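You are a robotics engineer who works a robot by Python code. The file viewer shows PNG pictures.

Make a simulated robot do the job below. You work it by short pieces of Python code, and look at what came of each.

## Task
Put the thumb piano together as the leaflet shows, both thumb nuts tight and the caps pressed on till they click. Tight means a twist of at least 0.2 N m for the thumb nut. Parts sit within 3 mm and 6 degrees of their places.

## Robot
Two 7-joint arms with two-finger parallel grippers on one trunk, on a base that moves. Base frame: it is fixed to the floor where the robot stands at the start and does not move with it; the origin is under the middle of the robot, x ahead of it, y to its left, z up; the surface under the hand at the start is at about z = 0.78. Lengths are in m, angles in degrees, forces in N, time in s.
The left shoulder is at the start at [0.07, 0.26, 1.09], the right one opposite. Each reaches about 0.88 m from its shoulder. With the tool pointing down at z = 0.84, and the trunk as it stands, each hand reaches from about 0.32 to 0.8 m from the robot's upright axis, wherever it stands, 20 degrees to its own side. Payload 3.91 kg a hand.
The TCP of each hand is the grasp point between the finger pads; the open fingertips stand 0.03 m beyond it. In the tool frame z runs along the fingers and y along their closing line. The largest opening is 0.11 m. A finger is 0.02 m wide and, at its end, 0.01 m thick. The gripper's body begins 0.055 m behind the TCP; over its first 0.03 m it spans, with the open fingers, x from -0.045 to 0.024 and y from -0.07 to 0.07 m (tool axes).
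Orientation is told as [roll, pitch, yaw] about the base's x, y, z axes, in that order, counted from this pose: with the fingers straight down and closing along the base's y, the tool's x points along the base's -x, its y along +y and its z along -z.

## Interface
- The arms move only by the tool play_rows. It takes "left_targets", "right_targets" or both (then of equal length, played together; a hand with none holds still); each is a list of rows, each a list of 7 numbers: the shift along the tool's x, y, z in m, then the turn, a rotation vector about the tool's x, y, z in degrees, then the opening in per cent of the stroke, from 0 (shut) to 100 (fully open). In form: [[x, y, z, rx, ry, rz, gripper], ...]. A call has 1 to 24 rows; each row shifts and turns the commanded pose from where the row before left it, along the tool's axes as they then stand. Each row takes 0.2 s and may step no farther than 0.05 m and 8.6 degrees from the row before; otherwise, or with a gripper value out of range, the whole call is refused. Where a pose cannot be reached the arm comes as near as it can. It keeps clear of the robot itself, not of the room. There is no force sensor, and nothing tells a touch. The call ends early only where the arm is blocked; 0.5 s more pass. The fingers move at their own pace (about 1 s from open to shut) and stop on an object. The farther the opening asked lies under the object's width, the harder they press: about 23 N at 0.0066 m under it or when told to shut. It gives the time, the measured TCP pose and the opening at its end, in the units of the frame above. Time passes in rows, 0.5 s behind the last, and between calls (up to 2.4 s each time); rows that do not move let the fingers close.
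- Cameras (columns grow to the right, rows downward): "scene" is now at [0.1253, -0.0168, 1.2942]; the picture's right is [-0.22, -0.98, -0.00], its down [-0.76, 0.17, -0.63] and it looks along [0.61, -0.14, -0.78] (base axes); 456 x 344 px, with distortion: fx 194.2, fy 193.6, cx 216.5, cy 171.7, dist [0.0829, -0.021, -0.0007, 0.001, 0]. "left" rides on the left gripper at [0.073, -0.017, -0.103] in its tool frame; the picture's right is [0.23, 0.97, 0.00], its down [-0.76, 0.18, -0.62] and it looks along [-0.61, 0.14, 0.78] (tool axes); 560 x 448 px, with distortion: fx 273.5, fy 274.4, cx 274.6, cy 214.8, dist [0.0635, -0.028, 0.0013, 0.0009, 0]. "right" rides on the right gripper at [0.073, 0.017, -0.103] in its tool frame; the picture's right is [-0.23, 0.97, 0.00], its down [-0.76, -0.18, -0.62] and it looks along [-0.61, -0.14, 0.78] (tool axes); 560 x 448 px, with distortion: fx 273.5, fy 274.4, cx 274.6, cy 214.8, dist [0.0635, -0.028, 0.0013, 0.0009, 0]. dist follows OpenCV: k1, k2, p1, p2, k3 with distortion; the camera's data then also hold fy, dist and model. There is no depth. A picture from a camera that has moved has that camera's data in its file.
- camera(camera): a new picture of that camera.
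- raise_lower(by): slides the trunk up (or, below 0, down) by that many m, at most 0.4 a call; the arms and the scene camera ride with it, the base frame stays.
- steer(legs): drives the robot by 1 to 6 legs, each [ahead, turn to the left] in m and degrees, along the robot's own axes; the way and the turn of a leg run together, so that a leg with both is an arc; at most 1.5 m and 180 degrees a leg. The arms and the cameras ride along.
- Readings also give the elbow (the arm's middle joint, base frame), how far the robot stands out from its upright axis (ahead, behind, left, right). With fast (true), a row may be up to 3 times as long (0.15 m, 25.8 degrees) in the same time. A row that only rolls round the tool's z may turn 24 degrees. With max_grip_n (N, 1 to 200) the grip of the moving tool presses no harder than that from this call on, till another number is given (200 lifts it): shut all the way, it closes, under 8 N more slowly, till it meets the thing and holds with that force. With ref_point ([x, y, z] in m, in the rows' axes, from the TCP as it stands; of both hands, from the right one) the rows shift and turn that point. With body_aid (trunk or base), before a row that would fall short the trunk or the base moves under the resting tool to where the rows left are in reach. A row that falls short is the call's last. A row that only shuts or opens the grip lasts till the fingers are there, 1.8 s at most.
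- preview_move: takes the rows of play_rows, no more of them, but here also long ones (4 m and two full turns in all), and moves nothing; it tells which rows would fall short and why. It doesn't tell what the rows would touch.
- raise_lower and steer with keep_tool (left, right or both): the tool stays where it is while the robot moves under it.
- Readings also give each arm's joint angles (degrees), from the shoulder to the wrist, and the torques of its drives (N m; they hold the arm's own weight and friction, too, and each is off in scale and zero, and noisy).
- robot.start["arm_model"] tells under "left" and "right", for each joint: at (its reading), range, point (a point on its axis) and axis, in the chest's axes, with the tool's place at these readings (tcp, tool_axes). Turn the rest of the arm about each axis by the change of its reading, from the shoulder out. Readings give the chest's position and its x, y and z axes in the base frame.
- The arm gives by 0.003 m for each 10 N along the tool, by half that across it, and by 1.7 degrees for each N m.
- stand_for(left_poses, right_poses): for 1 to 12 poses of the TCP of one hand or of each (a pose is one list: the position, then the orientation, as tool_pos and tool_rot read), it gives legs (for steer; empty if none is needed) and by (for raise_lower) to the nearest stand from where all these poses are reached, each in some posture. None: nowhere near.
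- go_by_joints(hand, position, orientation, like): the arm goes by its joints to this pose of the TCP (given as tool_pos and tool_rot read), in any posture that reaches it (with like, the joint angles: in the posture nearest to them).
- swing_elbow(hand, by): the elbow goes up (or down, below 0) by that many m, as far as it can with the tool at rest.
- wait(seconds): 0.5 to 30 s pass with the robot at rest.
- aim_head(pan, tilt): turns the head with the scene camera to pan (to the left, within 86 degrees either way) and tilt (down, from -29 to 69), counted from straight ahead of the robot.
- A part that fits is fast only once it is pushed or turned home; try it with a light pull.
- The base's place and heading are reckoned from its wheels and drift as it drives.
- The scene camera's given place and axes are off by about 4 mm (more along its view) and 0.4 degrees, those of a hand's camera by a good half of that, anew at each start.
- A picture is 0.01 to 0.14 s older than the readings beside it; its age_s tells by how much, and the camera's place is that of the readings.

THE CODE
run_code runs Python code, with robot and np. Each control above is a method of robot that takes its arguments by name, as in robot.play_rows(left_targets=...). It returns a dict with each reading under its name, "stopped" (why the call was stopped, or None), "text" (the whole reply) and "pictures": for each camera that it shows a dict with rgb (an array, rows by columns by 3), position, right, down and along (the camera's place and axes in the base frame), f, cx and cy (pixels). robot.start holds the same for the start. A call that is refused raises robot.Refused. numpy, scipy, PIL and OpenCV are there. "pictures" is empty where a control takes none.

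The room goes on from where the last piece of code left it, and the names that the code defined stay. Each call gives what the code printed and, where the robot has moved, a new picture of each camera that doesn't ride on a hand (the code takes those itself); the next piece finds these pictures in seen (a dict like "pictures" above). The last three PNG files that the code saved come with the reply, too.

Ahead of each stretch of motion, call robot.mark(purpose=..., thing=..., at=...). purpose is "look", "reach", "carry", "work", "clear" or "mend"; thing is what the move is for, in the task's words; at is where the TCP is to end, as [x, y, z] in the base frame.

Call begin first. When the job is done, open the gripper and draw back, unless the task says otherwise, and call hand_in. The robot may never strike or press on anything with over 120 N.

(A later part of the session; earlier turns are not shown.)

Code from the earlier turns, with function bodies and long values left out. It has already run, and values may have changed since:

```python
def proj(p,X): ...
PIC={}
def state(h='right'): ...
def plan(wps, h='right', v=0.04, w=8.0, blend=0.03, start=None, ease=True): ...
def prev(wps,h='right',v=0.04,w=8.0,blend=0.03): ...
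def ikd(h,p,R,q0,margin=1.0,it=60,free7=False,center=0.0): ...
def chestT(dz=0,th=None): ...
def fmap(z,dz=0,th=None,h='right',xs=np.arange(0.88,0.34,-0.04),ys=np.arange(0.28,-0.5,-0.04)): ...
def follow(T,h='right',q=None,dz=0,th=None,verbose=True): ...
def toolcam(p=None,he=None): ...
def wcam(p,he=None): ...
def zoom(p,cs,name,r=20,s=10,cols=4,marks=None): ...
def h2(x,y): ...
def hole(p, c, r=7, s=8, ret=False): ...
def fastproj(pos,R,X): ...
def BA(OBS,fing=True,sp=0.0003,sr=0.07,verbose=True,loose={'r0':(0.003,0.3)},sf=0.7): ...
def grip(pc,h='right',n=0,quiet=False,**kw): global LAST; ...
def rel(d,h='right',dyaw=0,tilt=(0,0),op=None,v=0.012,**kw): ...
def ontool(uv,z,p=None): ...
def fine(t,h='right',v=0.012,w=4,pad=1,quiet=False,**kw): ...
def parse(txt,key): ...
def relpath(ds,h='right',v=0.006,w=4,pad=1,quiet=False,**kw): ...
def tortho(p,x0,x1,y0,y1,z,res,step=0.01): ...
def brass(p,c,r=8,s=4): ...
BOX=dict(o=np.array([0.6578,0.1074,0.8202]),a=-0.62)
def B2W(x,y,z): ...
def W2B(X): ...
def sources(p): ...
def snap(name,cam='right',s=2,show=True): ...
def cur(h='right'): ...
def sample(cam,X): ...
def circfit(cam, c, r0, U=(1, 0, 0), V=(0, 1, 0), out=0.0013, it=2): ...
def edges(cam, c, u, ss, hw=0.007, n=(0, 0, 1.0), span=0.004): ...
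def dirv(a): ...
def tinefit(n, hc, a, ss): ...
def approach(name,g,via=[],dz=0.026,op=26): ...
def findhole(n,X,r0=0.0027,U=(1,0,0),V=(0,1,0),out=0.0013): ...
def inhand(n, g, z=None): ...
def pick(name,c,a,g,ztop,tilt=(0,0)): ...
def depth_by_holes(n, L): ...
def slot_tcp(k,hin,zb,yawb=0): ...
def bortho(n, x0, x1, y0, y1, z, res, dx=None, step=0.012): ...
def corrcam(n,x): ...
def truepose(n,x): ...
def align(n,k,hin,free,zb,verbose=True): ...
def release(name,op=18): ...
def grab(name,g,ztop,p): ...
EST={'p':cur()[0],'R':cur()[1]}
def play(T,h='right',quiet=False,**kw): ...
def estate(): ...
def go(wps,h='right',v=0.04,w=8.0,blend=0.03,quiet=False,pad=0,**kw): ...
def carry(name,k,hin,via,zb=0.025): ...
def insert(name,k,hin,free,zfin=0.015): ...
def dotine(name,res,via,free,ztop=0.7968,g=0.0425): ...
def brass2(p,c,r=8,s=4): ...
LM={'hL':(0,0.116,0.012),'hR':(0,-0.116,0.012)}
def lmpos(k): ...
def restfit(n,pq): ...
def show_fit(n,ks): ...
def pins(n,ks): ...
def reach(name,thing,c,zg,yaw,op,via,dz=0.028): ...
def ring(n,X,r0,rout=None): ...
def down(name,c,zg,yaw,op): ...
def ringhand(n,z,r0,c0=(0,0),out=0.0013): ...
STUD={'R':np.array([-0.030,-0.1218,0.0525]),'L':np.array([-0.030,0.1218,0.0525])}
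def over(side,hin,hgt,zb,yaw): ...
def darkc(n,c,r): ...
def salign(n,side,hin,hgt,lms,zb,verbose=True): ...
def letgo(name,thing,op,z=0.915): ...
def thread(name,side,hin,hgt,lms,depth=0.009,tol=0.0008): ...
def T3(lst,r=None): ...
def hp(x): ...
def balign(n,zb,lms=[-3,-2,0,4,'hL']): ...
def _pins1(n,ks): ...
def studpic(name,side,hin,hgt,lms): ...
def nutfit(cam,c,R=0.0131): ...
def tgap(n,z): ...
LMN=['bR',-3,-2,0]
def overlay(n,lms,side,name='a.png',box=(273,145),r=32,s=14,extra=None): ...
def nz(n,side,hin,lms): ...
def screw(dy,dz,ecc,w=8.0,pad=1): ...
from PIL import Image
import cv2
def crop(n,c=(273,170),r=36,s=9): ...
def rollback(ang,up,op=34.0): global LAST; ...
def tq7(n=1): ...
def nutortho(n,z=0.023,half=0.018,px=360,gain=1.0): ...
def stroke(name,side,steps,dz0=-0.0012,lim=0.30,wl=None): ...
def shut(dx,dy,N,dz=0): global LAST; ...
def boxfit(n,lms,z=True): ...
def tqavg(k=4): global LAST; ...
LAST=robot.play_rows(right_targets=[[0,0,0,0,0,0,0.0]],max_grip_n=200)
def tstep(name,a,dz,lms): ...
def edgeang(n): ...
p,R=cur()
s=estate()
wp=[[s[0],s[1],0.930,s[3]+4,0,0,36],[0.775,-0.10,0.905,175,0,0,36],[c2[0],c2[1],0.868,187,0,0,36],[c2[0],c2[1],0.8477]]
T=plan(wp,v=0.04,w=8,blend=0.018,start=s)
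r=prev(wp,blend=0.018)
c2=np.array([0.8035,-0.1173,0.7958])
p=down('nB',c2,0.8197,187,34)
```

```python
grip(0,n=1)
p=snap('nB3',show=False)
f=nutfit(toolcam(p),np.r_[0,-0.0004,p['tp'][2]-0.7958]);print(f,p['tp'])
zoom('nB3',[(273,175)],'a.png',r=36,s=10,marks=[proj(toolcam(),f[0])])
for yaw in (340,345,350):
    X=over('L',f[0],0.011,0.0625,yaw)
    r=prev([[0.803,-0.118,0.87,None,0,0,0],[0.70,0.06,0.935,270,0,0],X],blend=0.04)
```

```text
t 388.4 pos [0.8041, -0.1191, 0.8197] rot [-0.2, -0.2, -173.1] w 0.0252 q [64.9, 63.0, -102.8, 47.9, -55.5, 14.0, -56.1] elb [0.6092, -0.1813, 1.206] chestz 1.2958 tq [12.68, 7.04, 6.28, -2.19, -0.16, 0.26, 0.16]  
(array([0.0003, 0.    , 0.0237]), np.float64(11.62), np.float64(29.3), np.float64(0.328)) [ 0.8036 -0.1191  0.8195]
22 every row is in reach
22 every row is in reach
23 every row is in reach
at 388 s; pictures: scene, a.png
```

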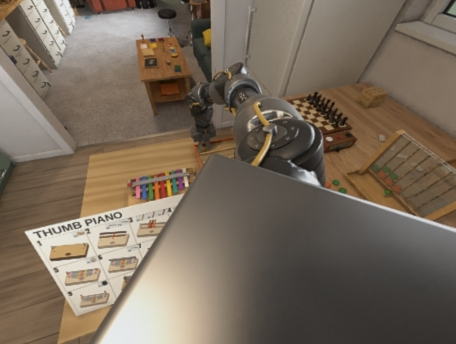

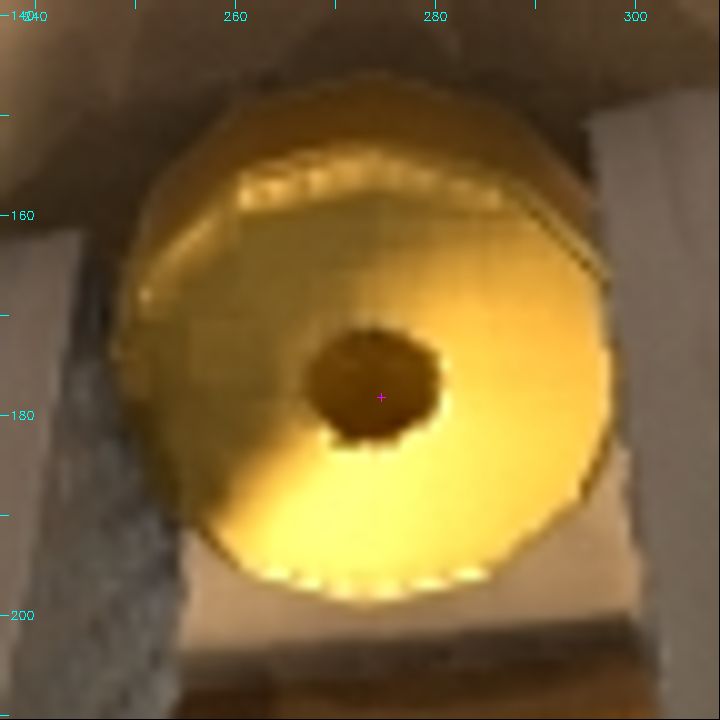

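```python
hin=ontool((273.8,177.1),0.0237);print(hin)
X=over('L',hin,0.011,0.0625,347)
robot.mark(purpose='carry',thing='thumb nut',at=list(over('L',hin,0.011,0.034,347)[:3]))
s=estate()
wp=[[s[0],s[1],0.872,s[3]+10,0,0,0],[0.70,0.08,0.935,280,0,0],[X[0]+0.006,X[1]-0.012,X[2]+0.012,340],X]
r=prev(wp,blend=0.03)
if 'every row' in r['text']:
    go(wp,blend=0.03,pad=1);p=snap('nB4')
    print(LM.keys() if hasattr(LM,'keys') else LM)
```

```text
[ 0.001  -0.0002  0.0237]
22 every row is in reach
t 393.2 pos [0.6321, 0.226, 0.9175] rot [0.2, 0.3, -13.1] w 0.0252 q [90.9, 35.1, -117.2, 79.0, -63.7, 5.8, -161.6] elb [0.6029, 0.0139, 1.2848] chestz 1.2929 tq [20.42, -1.05, 8.9, -0.64, -0.27, 0.25, 0.14]  
dict_keys(['hL', 'hR', 'bR', 'bL'])
at 393 s; pictures: scene, nB4.png
```

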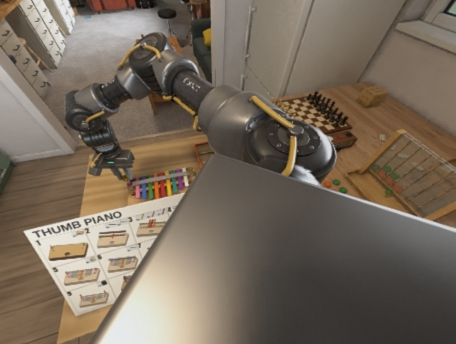

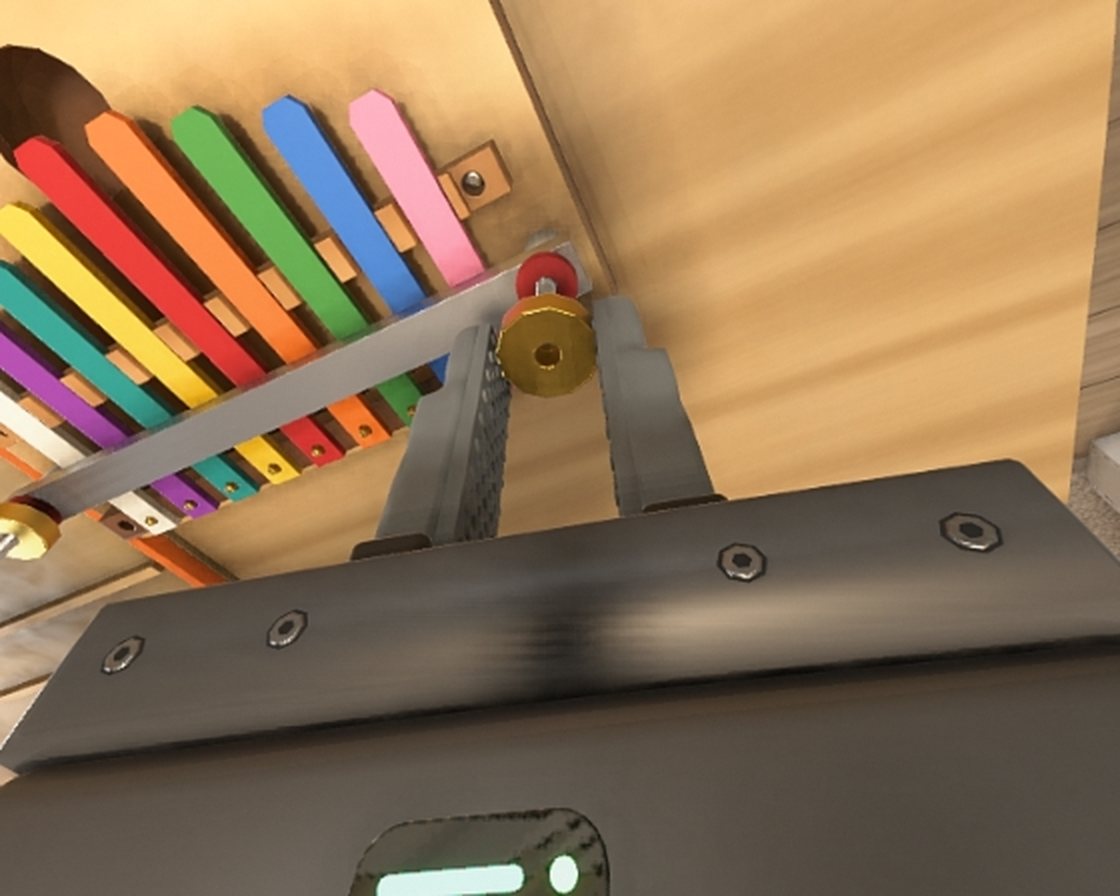

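```python
LMQ=['bL',1,0,-1,-2,-3]
print(pins('nB4',LMQ),boxfit('nB4',LMQ))
print(nutfit(toolcam(PIC['nB4']),hin))
d=salign('nB4','L',hin,0.011,LMQ,0.0545);print(d)
overlay('nB4',LMQ,'L',box=(273,158),r=36,s=13,extra=[(0.003,0.04,(255,0,255))])
# same view of the right stud, for comparison
overlay('nA4',LMN,'R',name='b.png',box=(273,158),r=36,s=13,extra=[(0.003,0.04,(255,0,255))])
```

```text
{'bL': array([235.9457,  91.5548]), 0: array([157.751 , 225.9796]), -2: array([114.7007, 243.7554]), -3: array([ 93.9567, 252.6734])} (['bL', 0, -2, -3], array([ 0.04,  0.47,  0.56, -0.25]), np.float64(0.2))
(array([ 0.0007, -0.0005,  0.0237]), np.float64(12.58), np.float64(29.8), np.float64(0.172))
nB4 ['bL', 0, -2, -3] fit [ 0.01  0.47  0.59 -0.23] rms 0.20 off [-0.44  0.65 11.05] zb 63.5 tilt [0.2 0.2] tq [20.42, -1.05, 8.9, -0.64, -0.27, 0.25, 0.14]
[ 0.0004 -0.0007 -0.009 ]
nB4 ['bL', 0, -2, -3] [ 0.01  0.47  0.59 -0.23] 0.2
nA4 ['bR', -3, -2, 0] [ 1.17  0.03  1.46 -0.08] 0.22
at 393 s; pictures: a.png, b.png
```

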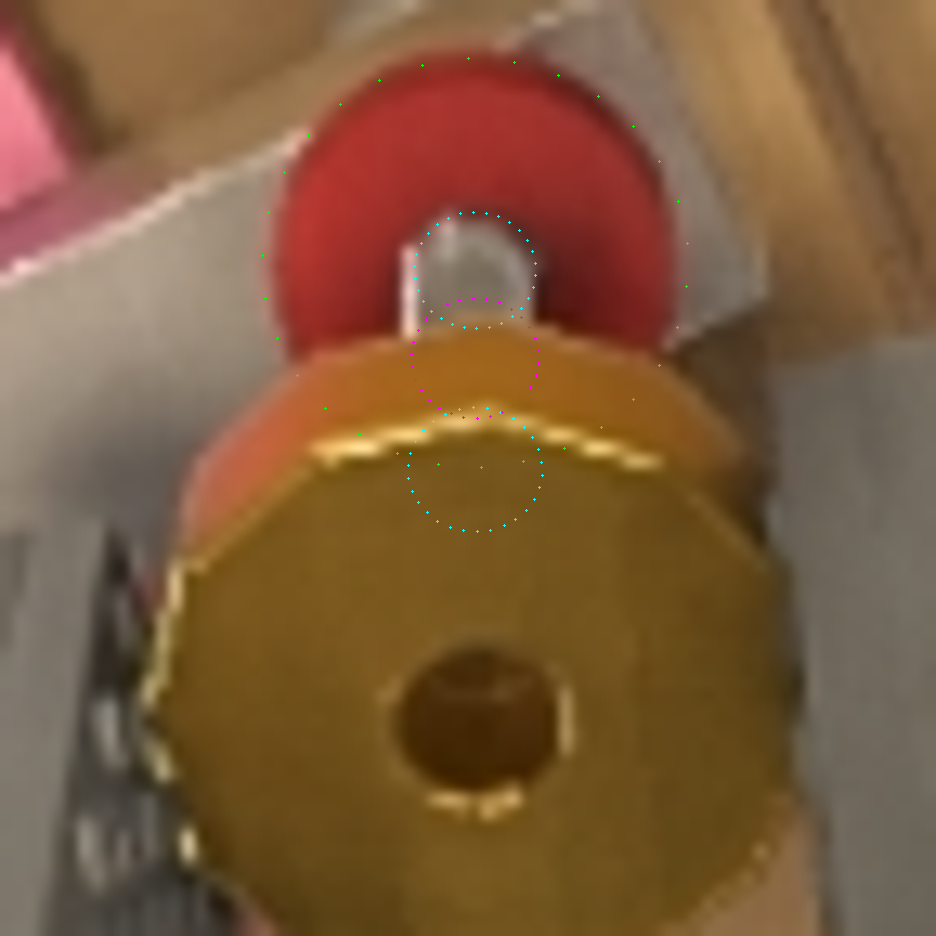

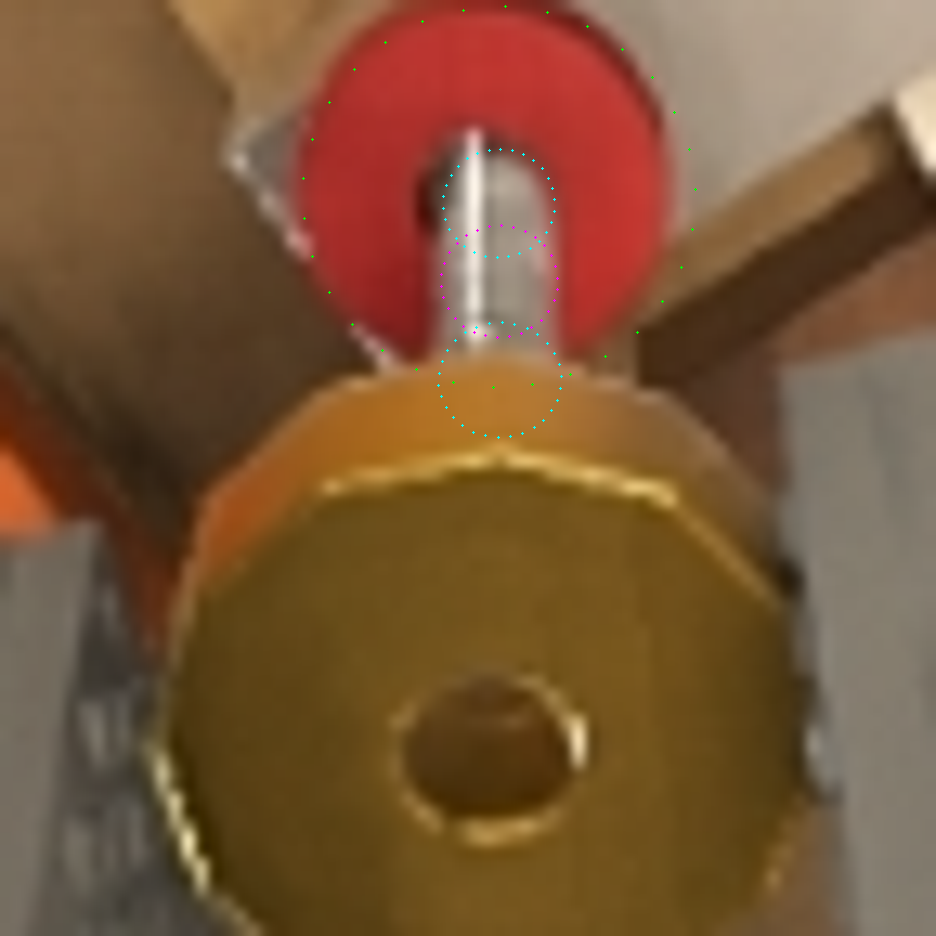

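```python
hin=np.array([0.0009,-0.0004,0.0237])
SL0=STUD['L'].copy();STUD['L']=SL0+[-0.0001,-0.0003,0]
d=thread('nB','L',hin,0.011,LMQ,depth=0.009)
```

```text
nB4 ['bL', 0, -2, -3] fit [ 0.01  0.47  0.59 -0.23] rms 0.20 off [-0.29  0.74 11.05] zb 63.5 tilt [0.2 0.2] tq [20.42, -1.05, 8.9, -0.64, -0.27, 0.25, 0.14]
nB5a ['bL', 0, -2, -3] fit [-0.03  0.13  0.53 -0.26] rms 0.07 off [0.54 0.16 2.5 ] zb 55.0 tilt [ 0.02 -0.36] tq [19.94, -1.93, 9.42, -0.59, -0.13, 0.15, 0.13]
nB6 ['bL', 0, -2, -3] fit [-0.11  0.09 -0.26 -0.19] rms 0.26 off [ 0.8  -0.83 -9.37] zb 43.1 tilt [ 0.1  -0.29] tq [19.32, -0.3, 7.88, -0.49, -0.95, -0.19, 0.15]
at 396 s; pictures: scene, nB6.png, a.png
```

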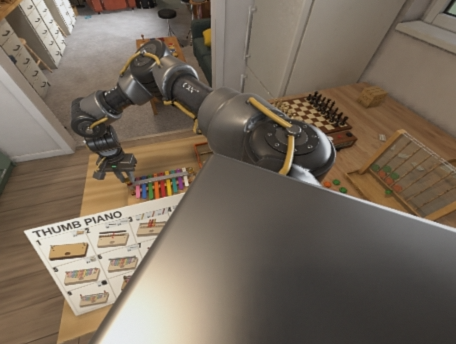

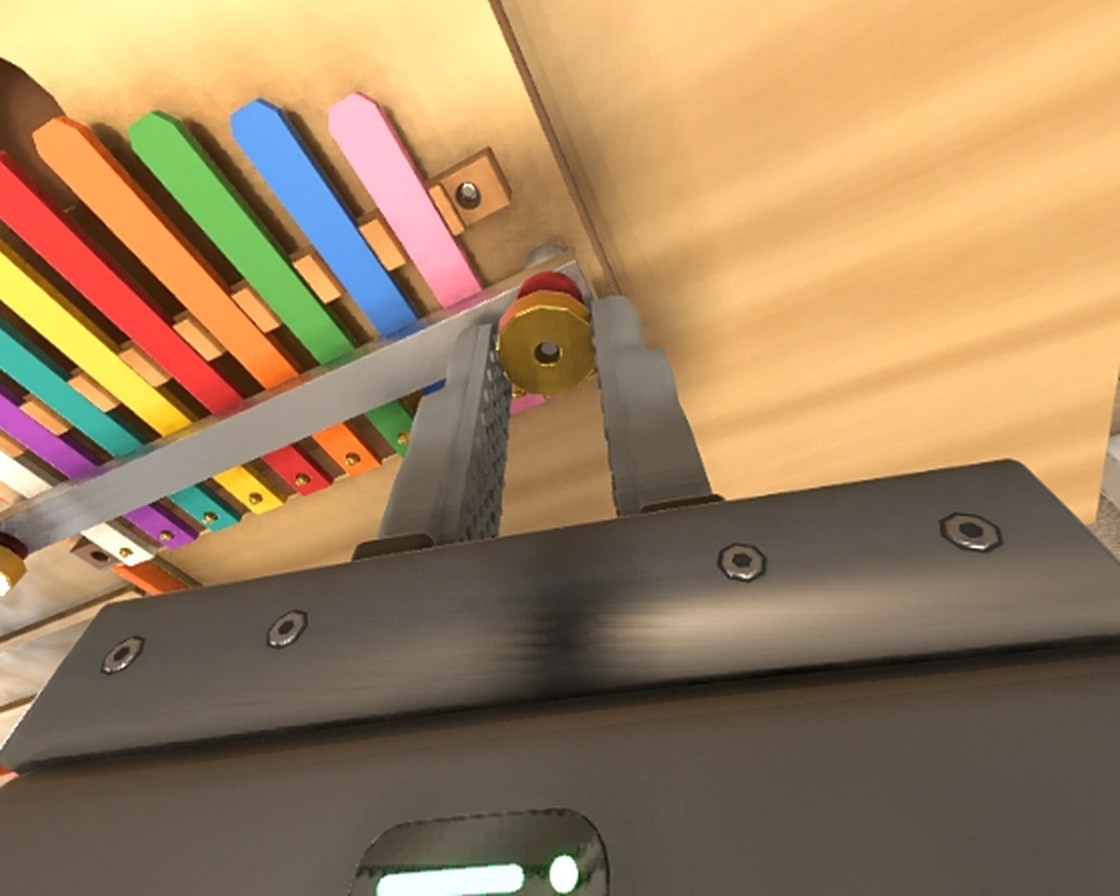

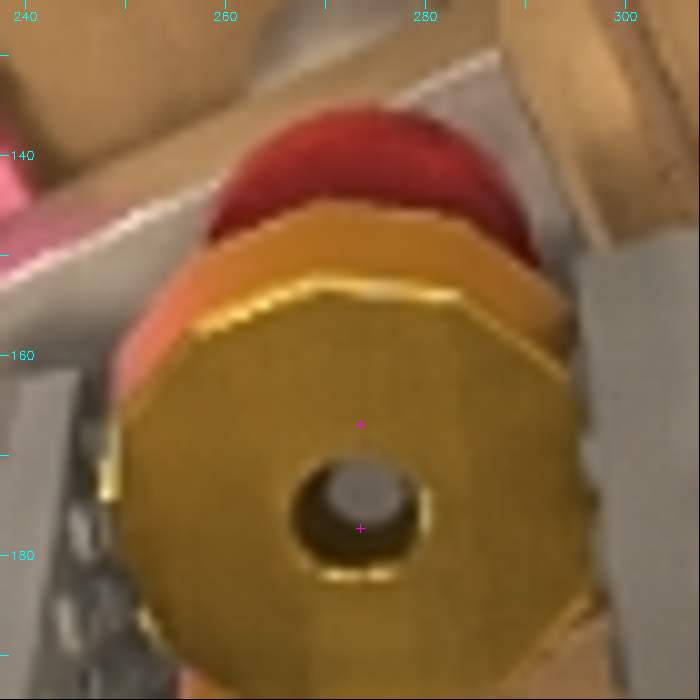

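```python
hin=ontool((273.1,175.7),0.0237);print(hin)
relpath([[-0.0002,0.0005,-0.004],[-0.0002,0.0005,-0.0110]],v=0.003,quiet=True)
p=snap('nB7',show=False);salign('nB7','L',hin,0.011,LMQ,0.034)
zoom('nB7',[(273,170)],'a.png',r=35,s=10,marks=[proj(toolcam(),hin)])
print(LAST['right_gripper_width'],LAST["right joints allow a turn about the tool's z of"])
```

```text
[ 0.0019 -0.0004  0.0237]
nB7 ['bL', 0, -2, -3] fit [ 0.38  0.22 -0.02 -0.23] rms 0.09 off [ -0.43  -0.01 -18.68] zb 33.8 tilt [-0.01 -0.34] tq [16.41, -0.98, 6.88, 0.49, -0.64, 0.34, 0.18]
0.0244 [340.0, -20.0]
at 397 s; pictures: scene, a.png
```

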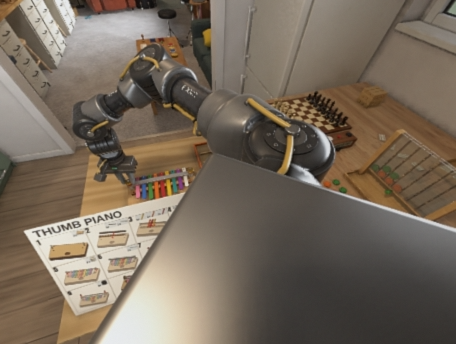

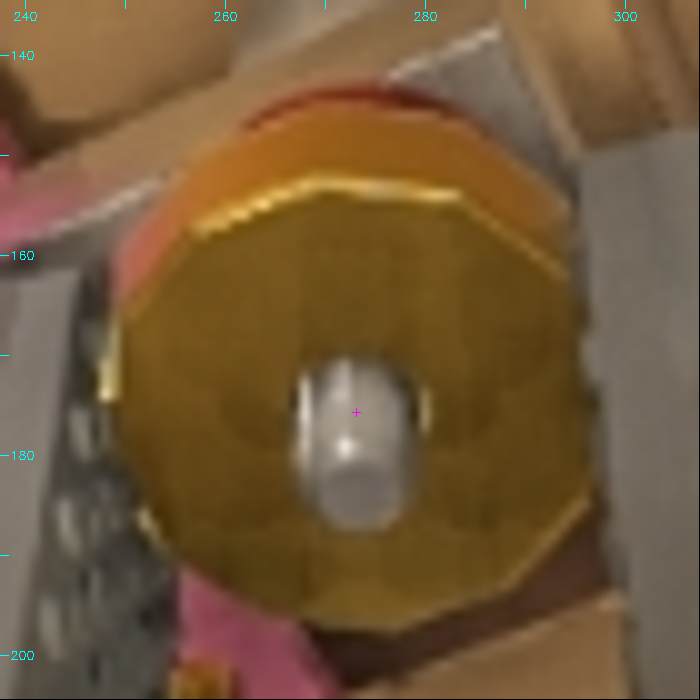

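```python
robot.mark(purpose='work',thing='thumb nut',at=list(over('L',hin,0.011,0.030,20)[:3]))
screw(-327,-0.0009,np.array([0.0017,-0.0002,0]))
p=snap('nB8');print(nutfit(toolcam(p),hin))
```

```text
screw True [ 0.6325  0.2267  0.8868 19.5987 -0.1149 -0.5717  0.    ] w 0.0244 tq [17.3, 0.75, 8.08, 0.98, -1.22, 0.4, 0.13] j7 155.2 None
(array([ 0.0012, -0.0005,  0.0237]), np.float64(12.62), np.float64(20.1), np.float64(0.273))
at 406 s; pictures: scene, nB8.png
```

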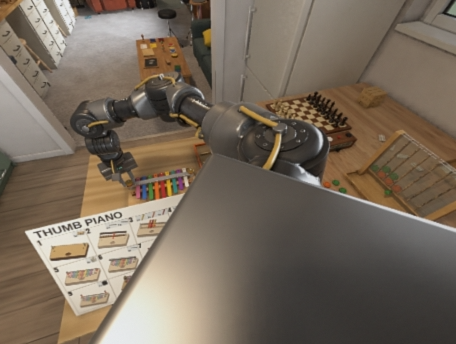

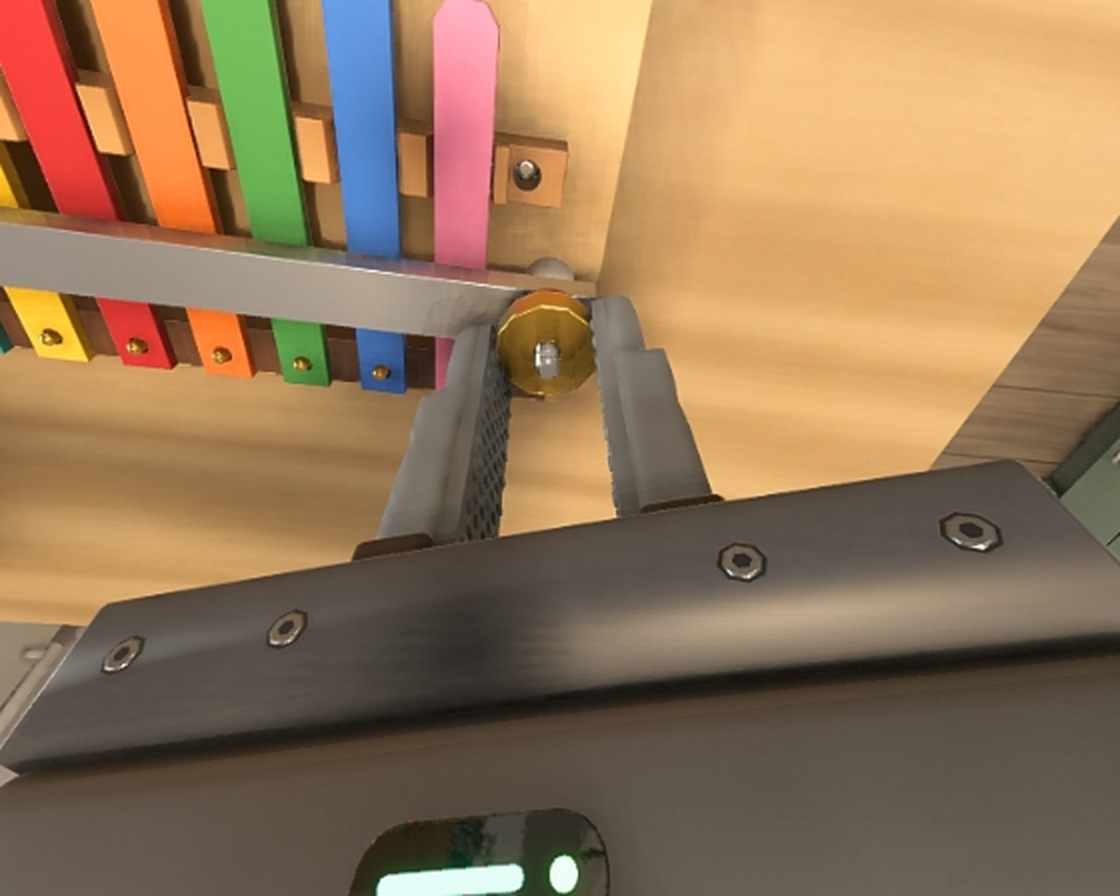

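```python
def regrip(name,side,lms,zb,ang=315,up=0.0012):
    rollback(ang,up)
    p=snap(name,show=False)
    x,e=restfit(name,pins(name,lms));tp,R=truepose(name,x);zt=W2B(tp)[2]
    f=nutfit(toolcam(p),np.r_[0,0,zt-zb-0.011]);print('tcp zb',round(zt,4),boxfit(name,lms),f)
    zoom(name,[(273,172)],'a.png',r=35,s=10,marks=[proj(toolcam(),f[0])])
    return f[0]
h=regrip('nB9','L',LMQ,0.0329)
```

```text
back [  0.6325   0.227    0.887  334.8     -0.1277  -0.2714  34.    ] None [91.7, 31.5, -128.4, 77.4, -53.5, 8.8, -146.2] 0.0371
tcp zb 0.0694 (['bL', -1], array([-0.21,  1.44,  2.05,  0.62]), np.float64(0.22)) (array([-0.0005, -0.0018,  0.0255]), np.float64(12.85), np.float64(5.5), np.float64(0.376))
at 410 s; pictures: scene, a.png
```

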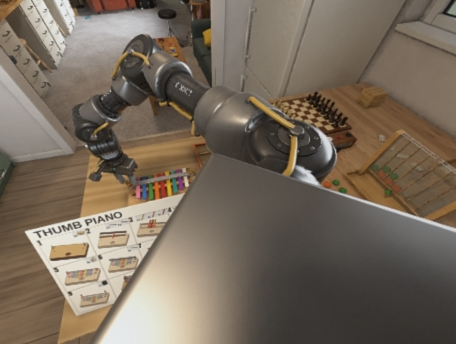

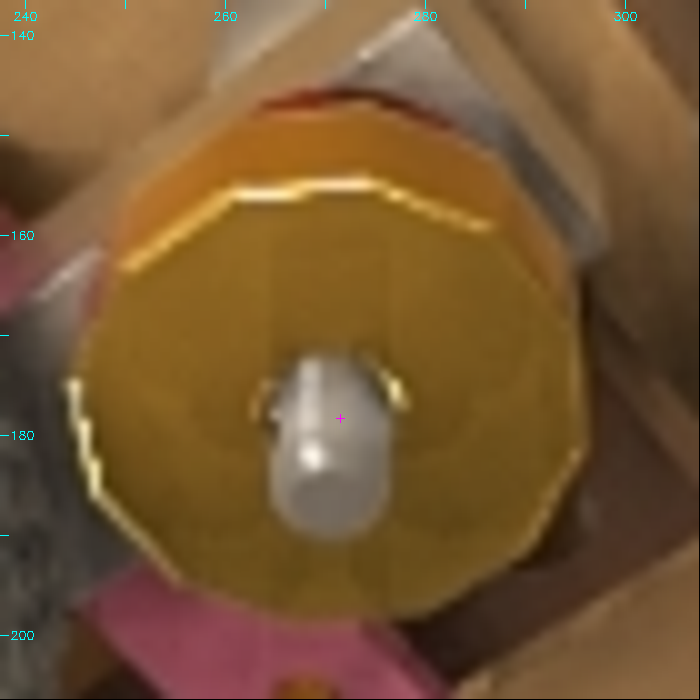

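```python
h=ontool((270.0,177.4),0.0229);print(h)
shut(h[0]*0.9,(h[1]+0.0004)*0.9,11)
p=snap('nB10',show=False);f=nutfit(toolcam(p),np.r_[0,-0.0004,0.0229]);print(f)
E=np.array([f[0][0]+0.0003,-0.0001,0]) if f[3]<0.3 else np.array([0.0002,-0.0001,0])
screw(-312,-0.0019,E)
p=snap('nB11');print(nutfit(toolcam(p),np.r_[0,-0.0004,0.0229]),boxfit('nB11',['bL',3,2,1,0,-1]))
```

```text
[ 0.0017 -0.002   0.0229]
shut [  0.6303   0.2253   0.888  334.7998  -0.1756  -0.1384   0.    ] 0.0246 [19.85, -1.71, 8.32, -1.85, 0.03, -0.06, 0.13]
(array([ 0.0002, -0.0004,  0.0229]), np.float64(12.22), np.float64(7.3), np.float64(0.194))
screw True [ 0.6285  0.226   0.8878 22.8     0.155  -0.3687  0.    ] w 0.0246 tq [21.27, 0.87, 11.58, 1.61, -0.4, 0.47, 0.13] j7 153.9 None
(array([ 0.0006, -0.0005,  0.0229]), np.float64(12.1), np.float64(9.0), np.float64(0.314)) (['bL', 3, 2, 0], array([ 1.53, -0.36, -0.24, -0.48]), np.float64(0.22))
at 421 s; pictures: scene, nB11.png
```

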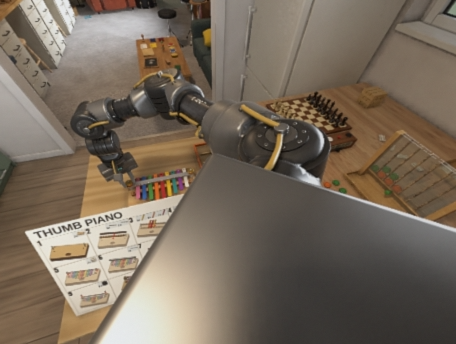

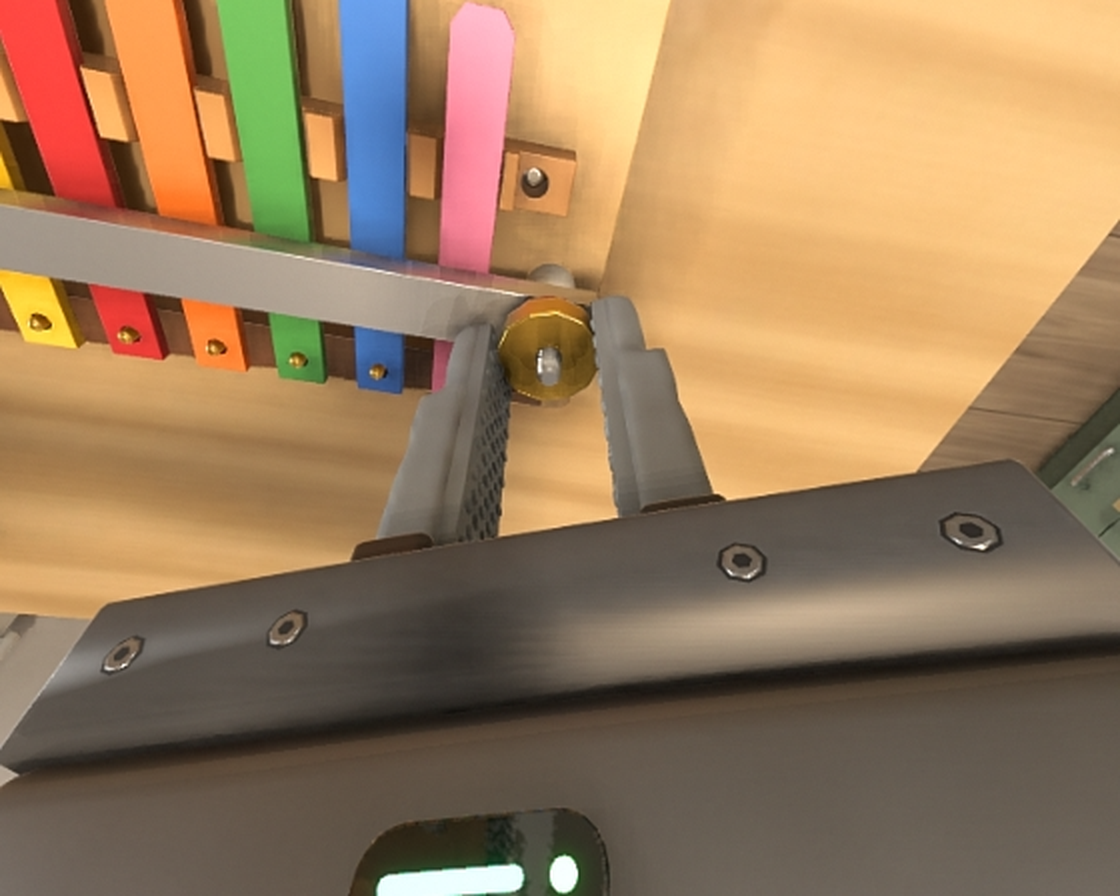

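```python
def regrip(name,zb,ang=315,up=0.0):
    rollback(ang,up)
    p=snap(name,show=False);zt=p['tp'][2]-BOX['o'][2];z=zt-zb-0.011
    f=nutfit(toolcam(p),np.r_[0,-0.0004,z])
    for i in range(2): f=nutfit(toolcam(p),f[0])
    print('tcp zb',round(zt,4),f)
    zoom(name,[(273,172)],'a.png',r=35,s=10,marks=[proj(toolcam(),f[0])])
    return f[0]
h=regrip('nB12',0.0320)
```

```text
back [  0.6291   0.2261   0.8882 337.7007   0.0333  -0.446   34.    ] None [92.7, 31.2, -130.2, 78.8, -52.1, 8.8, -147.6] 0.0378
tcp zb 0.0681 (array([-0.    , -0.0001,  0.0251]), np.float64(12.32), np.float64(21.0), np.float64(0.233))
at 426 s; pictures: scene, a.png
```

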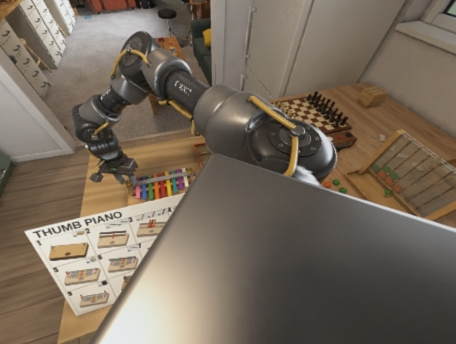

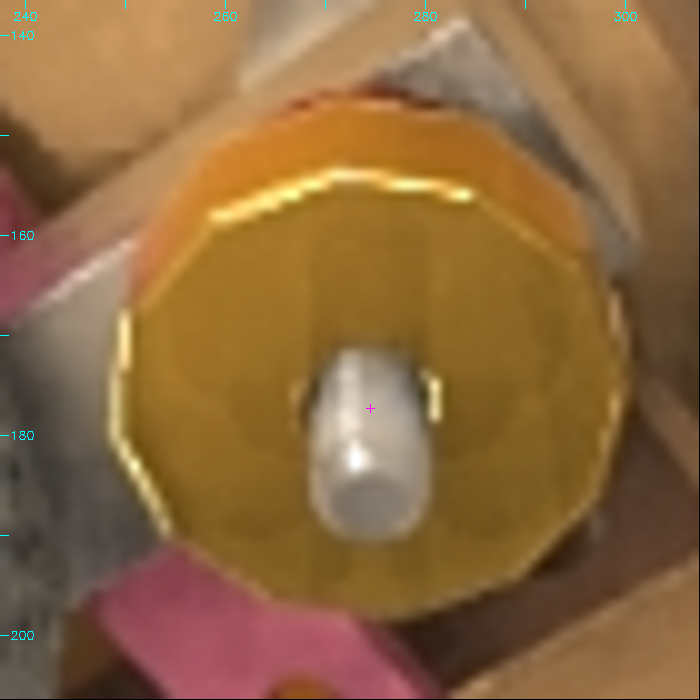

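```python
shut(0.0002,0.0002,11,0.002)
screw(-317,-0.0019,np.array([0.0002,-0.0001,0]))
p=snap('nB13',show=False);print(nutfit(toolcam(p),np.r_[0,-0.0004,0.0229]),boxfit('nB13',['bL',3,2,1,0,-1]))
if tq7()<0.3 and LAST['right_gripper_width']<0.025: h=regrip('nB14',0.0311,up=0.0005)
```

```text
shut [  0.6291   0.2265   0.8854 337.7     -0.0759  -0.185    0.    ] 0.0245 [19.51, -1.97, 7.41, -1.36, -0.22, -0.13, 0.14]
screw True [ 0.6309  0.226   0.8857 20.5997 -0.2456 -0.1992  0.    ] w 0.0245 tq [19.85, 1.34, 10.08, 1.04, -0.78, 0.28, 0.08] j7 154.7 None
(array([ 0.0001, -0.0003,  0.0229]), np.float64(12.05), np.float64(24.2), np.float64(0.382)) (['bL', 3, 2, 0], array([ 0.05, -0.12,  0.35, -0.26]), np.float64(0.3))
back [  0.6305   0.2259   0.886  335.7002   0.0088  -0.2234  34.    ] None [91.0, 31.9, -127.0, 77.6, -54.2, 8.0, -147.4] 0.0376
tcp zb 0.0663 (array([-0.0011, -0.0006,  0.0242]), np.float64(12.32), np.float64(7.1), np.float64(0.166))
at 441 s; pictures: scene, a.png
```

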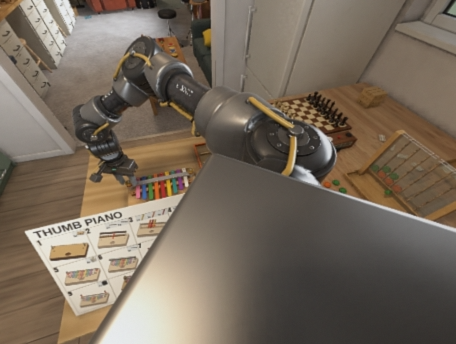

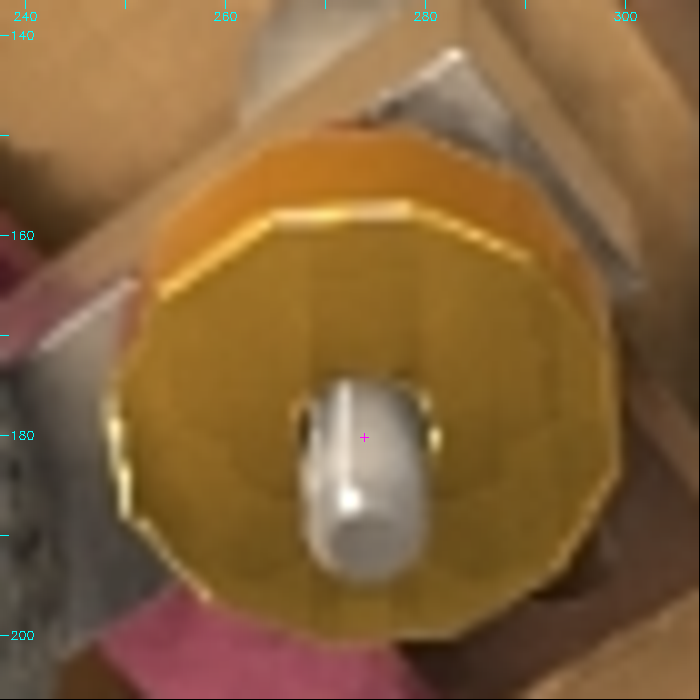

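```python
shut(-0.0008,-0.0002,11,0.0008)
screw(-315,-0.0019,np.array([0.0,-0.0001,0]))
p=snap('nB15',show=False);print(nutfit(toolcam(p),np.r_[0,-0.0004,0.0229]),boxfit('nB15',['bL',3,2,1,0,-1]))
if tq7()<0.3 and LAST['right_gripper_width']<0.025: h=regrip('nB16',0.0303,up=0.0008)
```

```text
shut [  0.631    0.2257   0.8858 335.7003  -0.0735  -0.4057   0.    ] 0.0244 [20.5, -0.71, 8.26, -1.36, -0.17, 0.24, 0.13]
screw True [ 0.631   0.2253  0.8839 20.4991 -0.0122 -0.5384  0.    ] w 0.0244 tq [20.39, 0.85, 11.05, 1.69, -0.57, 0.73, 0.08] j7 154.6 None
(array([-0.0001, -0.0005,  0.0229]), np.float64(12.59), np.float64(7.4), np.float64(0.35)) (['bL', 3, 2, 0], array([0.04, 0.44, 1.  , 0.01]), np.float64(0.31))
back [  0.6296   0.2256   0.8869 335.7002   0.0088  -0.2234  34.    ] None [92.8, 31.0, -131.3, 78.7, -51.2, 9.4, -145.2] 0.0378
tcp zb 0.0669 (array([-0.0009,  0.0003,  0.0256]), np.float64(12.47), np.float64(22.2), np.float64(0.26))
at 455 s; pictures: scene, a.png
```

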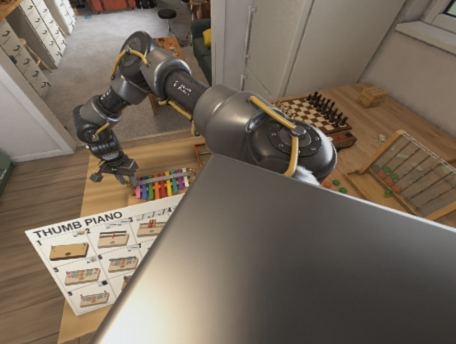

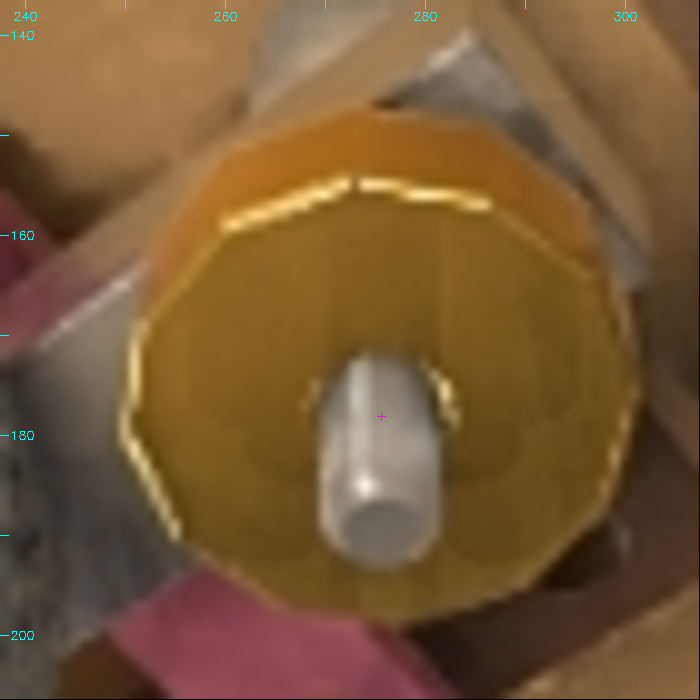

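```python
shut(-0.0006,0.0006,200,0.002)
ECC=np.array([0.0,-0.0001,0])
screw(-96,-0.0014,ECC,pad=0)
LBL=['bL','hL',4,3,2,1,0]
TQ=[]
for i in range(8):
    screw(-16,-0.00004,ECC,pad=0);snap('nB17_%d'%i,show=False);TQ.append(tq7())
    if tq7()>0.29 or LAST['right_gripper_width']>0.0249: break
n='nB17_%d'%i;print(boxfit(n,LBL))
Image.fromarray(cv2.resize(PIC[n]['rgb'],None,fx=2,fy=2,interpolation=cv2.INTER_CUBIC)).save('b.png')
```

```text
shut [  0.6305   0.2248   0.8851 335.6     -0.0826  -0.1821   0.    ] 0.0242 [20.0, -0.86, 8.17, -1.83, 0.14, 0.01, 0.06]
screw True [  0.6297   0.2257   0.8855 239.6002  -0.2231   0.015    0.    ] w 0.0242 tq [19.52, -0.41, 9.9, -1.6, 0.54, -0.75, 0.17] j7 -58.7 None
screw True [  0.6295   0.2258   0.8854 223.7     -0.0723  -0.0691   0.    ] w 0.0242 tq [19.66, -0.39, 9.73, -0.88, 0.76, -0.92, 0.16] j7 -44.0 None
screw True [  0.6295   0.226    0.8853 207.3997  -0.2203  -0.2268   0.    ] w 0.0242 tq [19.74, -0.01, 9.57, -1.35, 0.48, -0.92, 0.23] j7 -29.0 None
screw True [  0.6296   0.2262   0.8853 191.3999  -0.0783  -0.1178   0.    ] w 0.0242 tq [19.32, 0.07, 9.68, -0.92, 0.41, -0.98, 0.16] j7 -14.2 None
screw True [  0.6298   0.2252   0.8851 175.3995  -0.2234  -0.283    0.    ] w 0.0242 tq [19.68, 1.68, 8.84, 0.19, -0.18, -0.92, 0.21] j7 0.9 None
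screw True [  0.6299   0.2254   0.8851 159.6999  -0.1285  -0.0591   0.    ] w 0.0242 tq [18.78, 1.38, 9.23, -0.53, -0.34, -0.67, 0.2] j7 16.1 None
screw True [  0.6302   0.2254   0.8851 144.1     -0.1759  -0.243    0.    ] w 0.0242 tq [19.45, 1.31, 9.57, -0.95, -0.16, -0.58, 0.52] j7 32.3 None
(['bL', 'hL', 4, 3], array([ 0.22,  0.54, -0.73, -0.13]), np.float64(0.69))
at 464 s; pictures: scene, b.png
```

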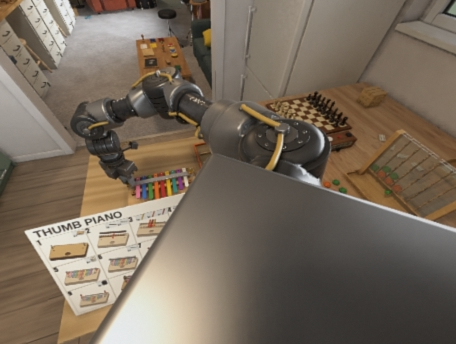

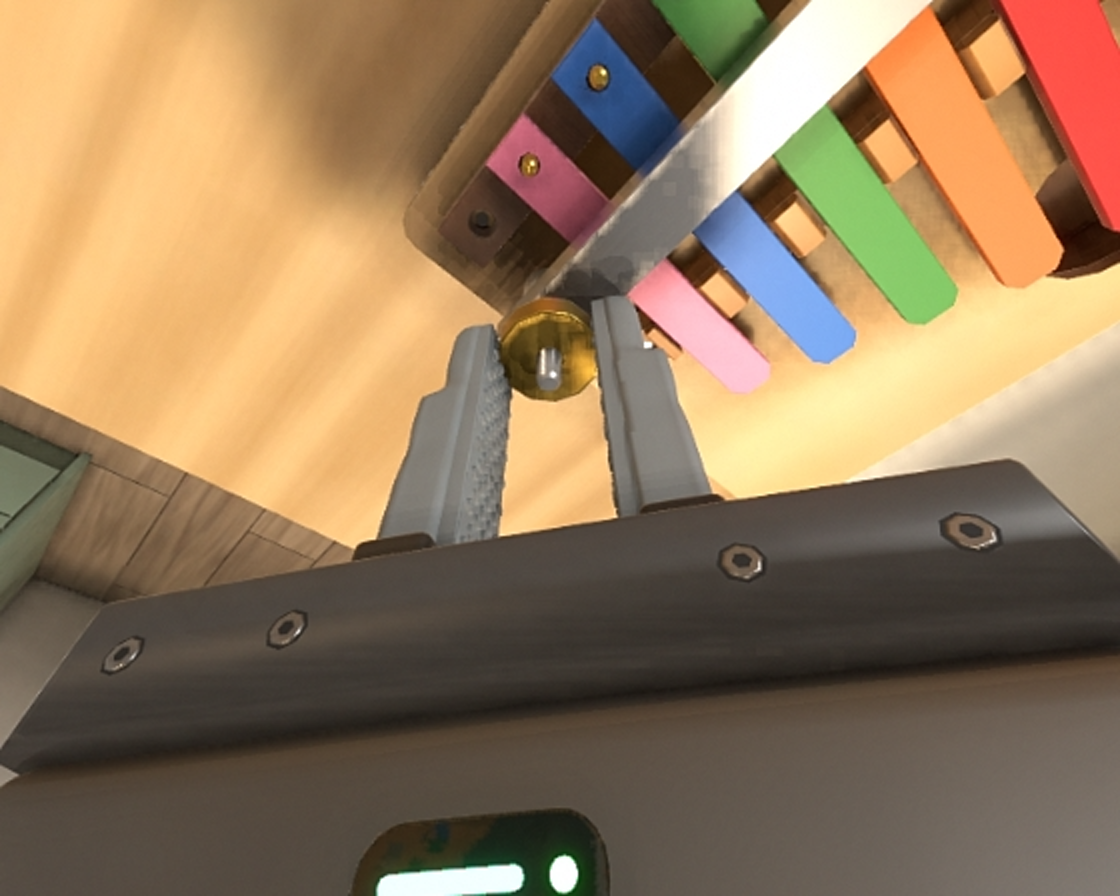

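```python
b=tstep('nB18',6,0,LBL)
ims=[nutortho(n,0.0235,px=440,gain=0.8) for n in ['nB17_4','nB17_5','nB18']]
Image.fromarray(np.hstack(ims)).save('a.png')
ims=[bortho(n,-0.13,0.03,0.02,0.15,0.016,0.0003,step=0.02) for n in ['nB17_4','nB17_5','nB18']]
Image.fromarray(np.hstack(ims)).save('b.png')
```

```text
screw True [  0.6296   0.2251   0.8856 138.4     -0.1992  -0.2243   0.    ] w 0.0243 tq [18.82, 0.55, 9.34, 0.25, -0.29, -0.2, 0.65] j7 37.6 None
    box (['bL', 'hL', 4, 3], array([ 1.66,  1.3 ,  0.15, -1.14]), np.float64(1.1))
at 464 s; pictures: scene, a.png, b.png
```

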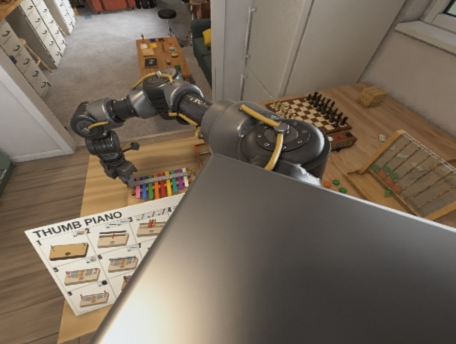

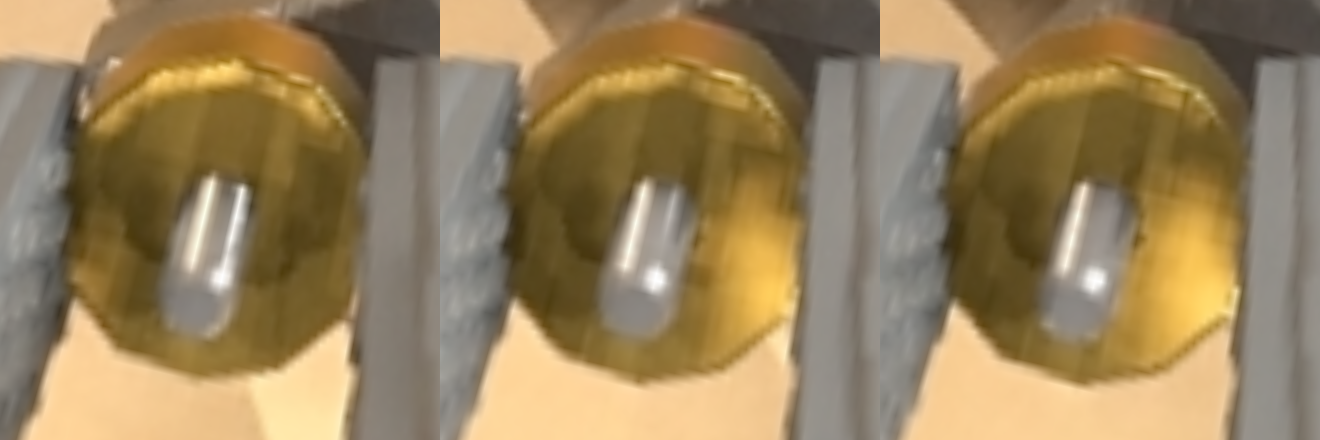

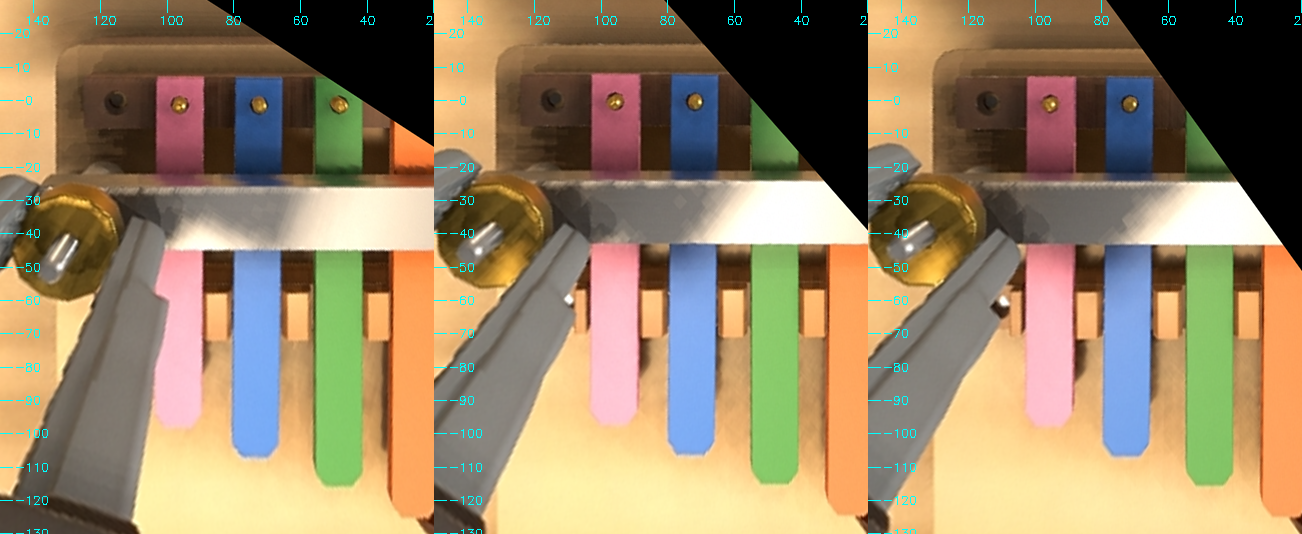

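```python
for n in ['wA1','wA4','wB1','wB4','nA1']: print(n,PIC[n]['tp'],PIC[n]['tr'].round())
k1=np.array([0.4866,-0.1142,0.797]);k2=np.array([0.484,-0.171,0.797])
good=[]
for n in PIC:
    try:
        w=wcam(n)
        for j,c in enumerate((k1,k2)):
            u=proj(w,c);d=(c-w['position'])@w['along'];cs=d/np.linalg.norm(c-w['position'])
            if 15<u[0]<545 and 15<u[1]<225 and 0<d<0.22 and cs>0.6: good.append((j,n,u.round(),round(d,3)))
    except Exception as e: pass
for g in good: print(g)
```

```text
wA1 [ 0.5927 -0.1712  0.8539] [ 0. -0. 89.]
wA4 [0.6301 0.2271 0.9247] [ 0. -0. 89.]
wB1 [ 0.4337 -0.149   0.8466] [ -0.   0. 125.]
wB4 [ 0.6277 -0.0175  0.9301] [ -0.   0. 179.]
nA1 [ 0.5395 -0.1155  0.8493] [ -0.  -0. -45.]
(0, 'wA1', array([450., 190.]), np.float64(0.186))
(1, 'wA1', array([471., 102.]), np.float64(0.151))
(0, 'wA2', array([482., 214.]), np.float64(0.161))
(1, 'wA2', array([516., 116.]), np.float64(0.126))
(0, 'wA3', array([483., 218.]), np.float64(0.161))
(1, 'wA3', array([516., 120.]), np.float64(0.126))
(0, 'wB1', array([174., 175.]), np.float64(0.17))
(1, 'wB1', array([197.,  83.]), np.float64(0.138))
(0, 'wB2', array([161., 206.]), np.float64(0.149))
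(1, 'wB2', array([186., 108.]), np.float64(0.117))
(0, 'wB3', array([160., 208.]), np.float64(0.149))
(1, 'wB3', array([185., 110.]), np.float64(0.117))
(0, 'nA1', array([191., 101.]), np.float64(0.145))
(1, 'nA1', array([154., 178.]), np.float64(0.174))
(0, 'nA2', array([175., 121.]), np.float64(0.121))
(1, 'nA2', array([135., 208.]), np.float64(0.15))
(0, 'nA3', array([174., 124.]), np.float64(0.123))
(1, 'nA3', array([135., 209.]), np.float64(0.152))
(0, 'nA4', array([45., 23.]), np.float64(0.195))
(0, 'nA5', array([16., 22.]), np.float64(0.175))
(0, 'nA5b', array([16., 20.]), np.float64(0.174))
(0, 'nA20_0', array([ 56., 173.]), np.float64(0.214))
(0, 'nA21_1', array([503., 164.]), np.float64(0.209))
(0, 'nA23_5', array([518., 144.]), np.float64(0.198))
(0, 'nA24_0', array([537., 109.]), np.float64(0.184))
at 464 s; pictures: none, as the robot has not moved
```

```python
def cropat(n,c,r=26,s=9):
    u=proj(wcam(n),c);x0=int(round(u[0]))-r;y0=int(round(u[1]))-r
    im=np.array(Image.fromarray(PIC[n]['rgb']).crop((x0,y0,x0+2*r,y0+2*r)).resize((2*r*s,2*r*s),Image.BICUBIC)).astype(float)
    return (255*(im/255)**0.55).astype(np.uint8),x0,y0
def capdraw(n,c,R=0.0075,H=0.012,rt=0.0055,ch=0.002,r=26,s=9,cam=None):
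    im,x0,y0=cropat(n,c,r,s);im=np.ascontiguousarray(im);w=cam or wcam(n);an=np.radians(np.arange(0,360,10))
    for rad,dz,col in [(rt,0,(0,255,0)),(R,-ch,(0,255,255)),(R,-H,(255,0,255))]:
        for u in proj(w,[c+[rad*np.cos(a),rad*np.sin(a),dz] for a in an]): cv2.circle(im,(int((u[0]-x0+.5)*s),int((u[1]-y0+.5)*s)),1,col,-1)
    return im
ns=['wA2','wB2','nA2']
Image.fromarray(np.vstack([np.hstack([capdraw(n,c) for n in ns]) for c in (k1,k2)])).save('a.png')
```

```text
at 464 s; pictures: a.png
```

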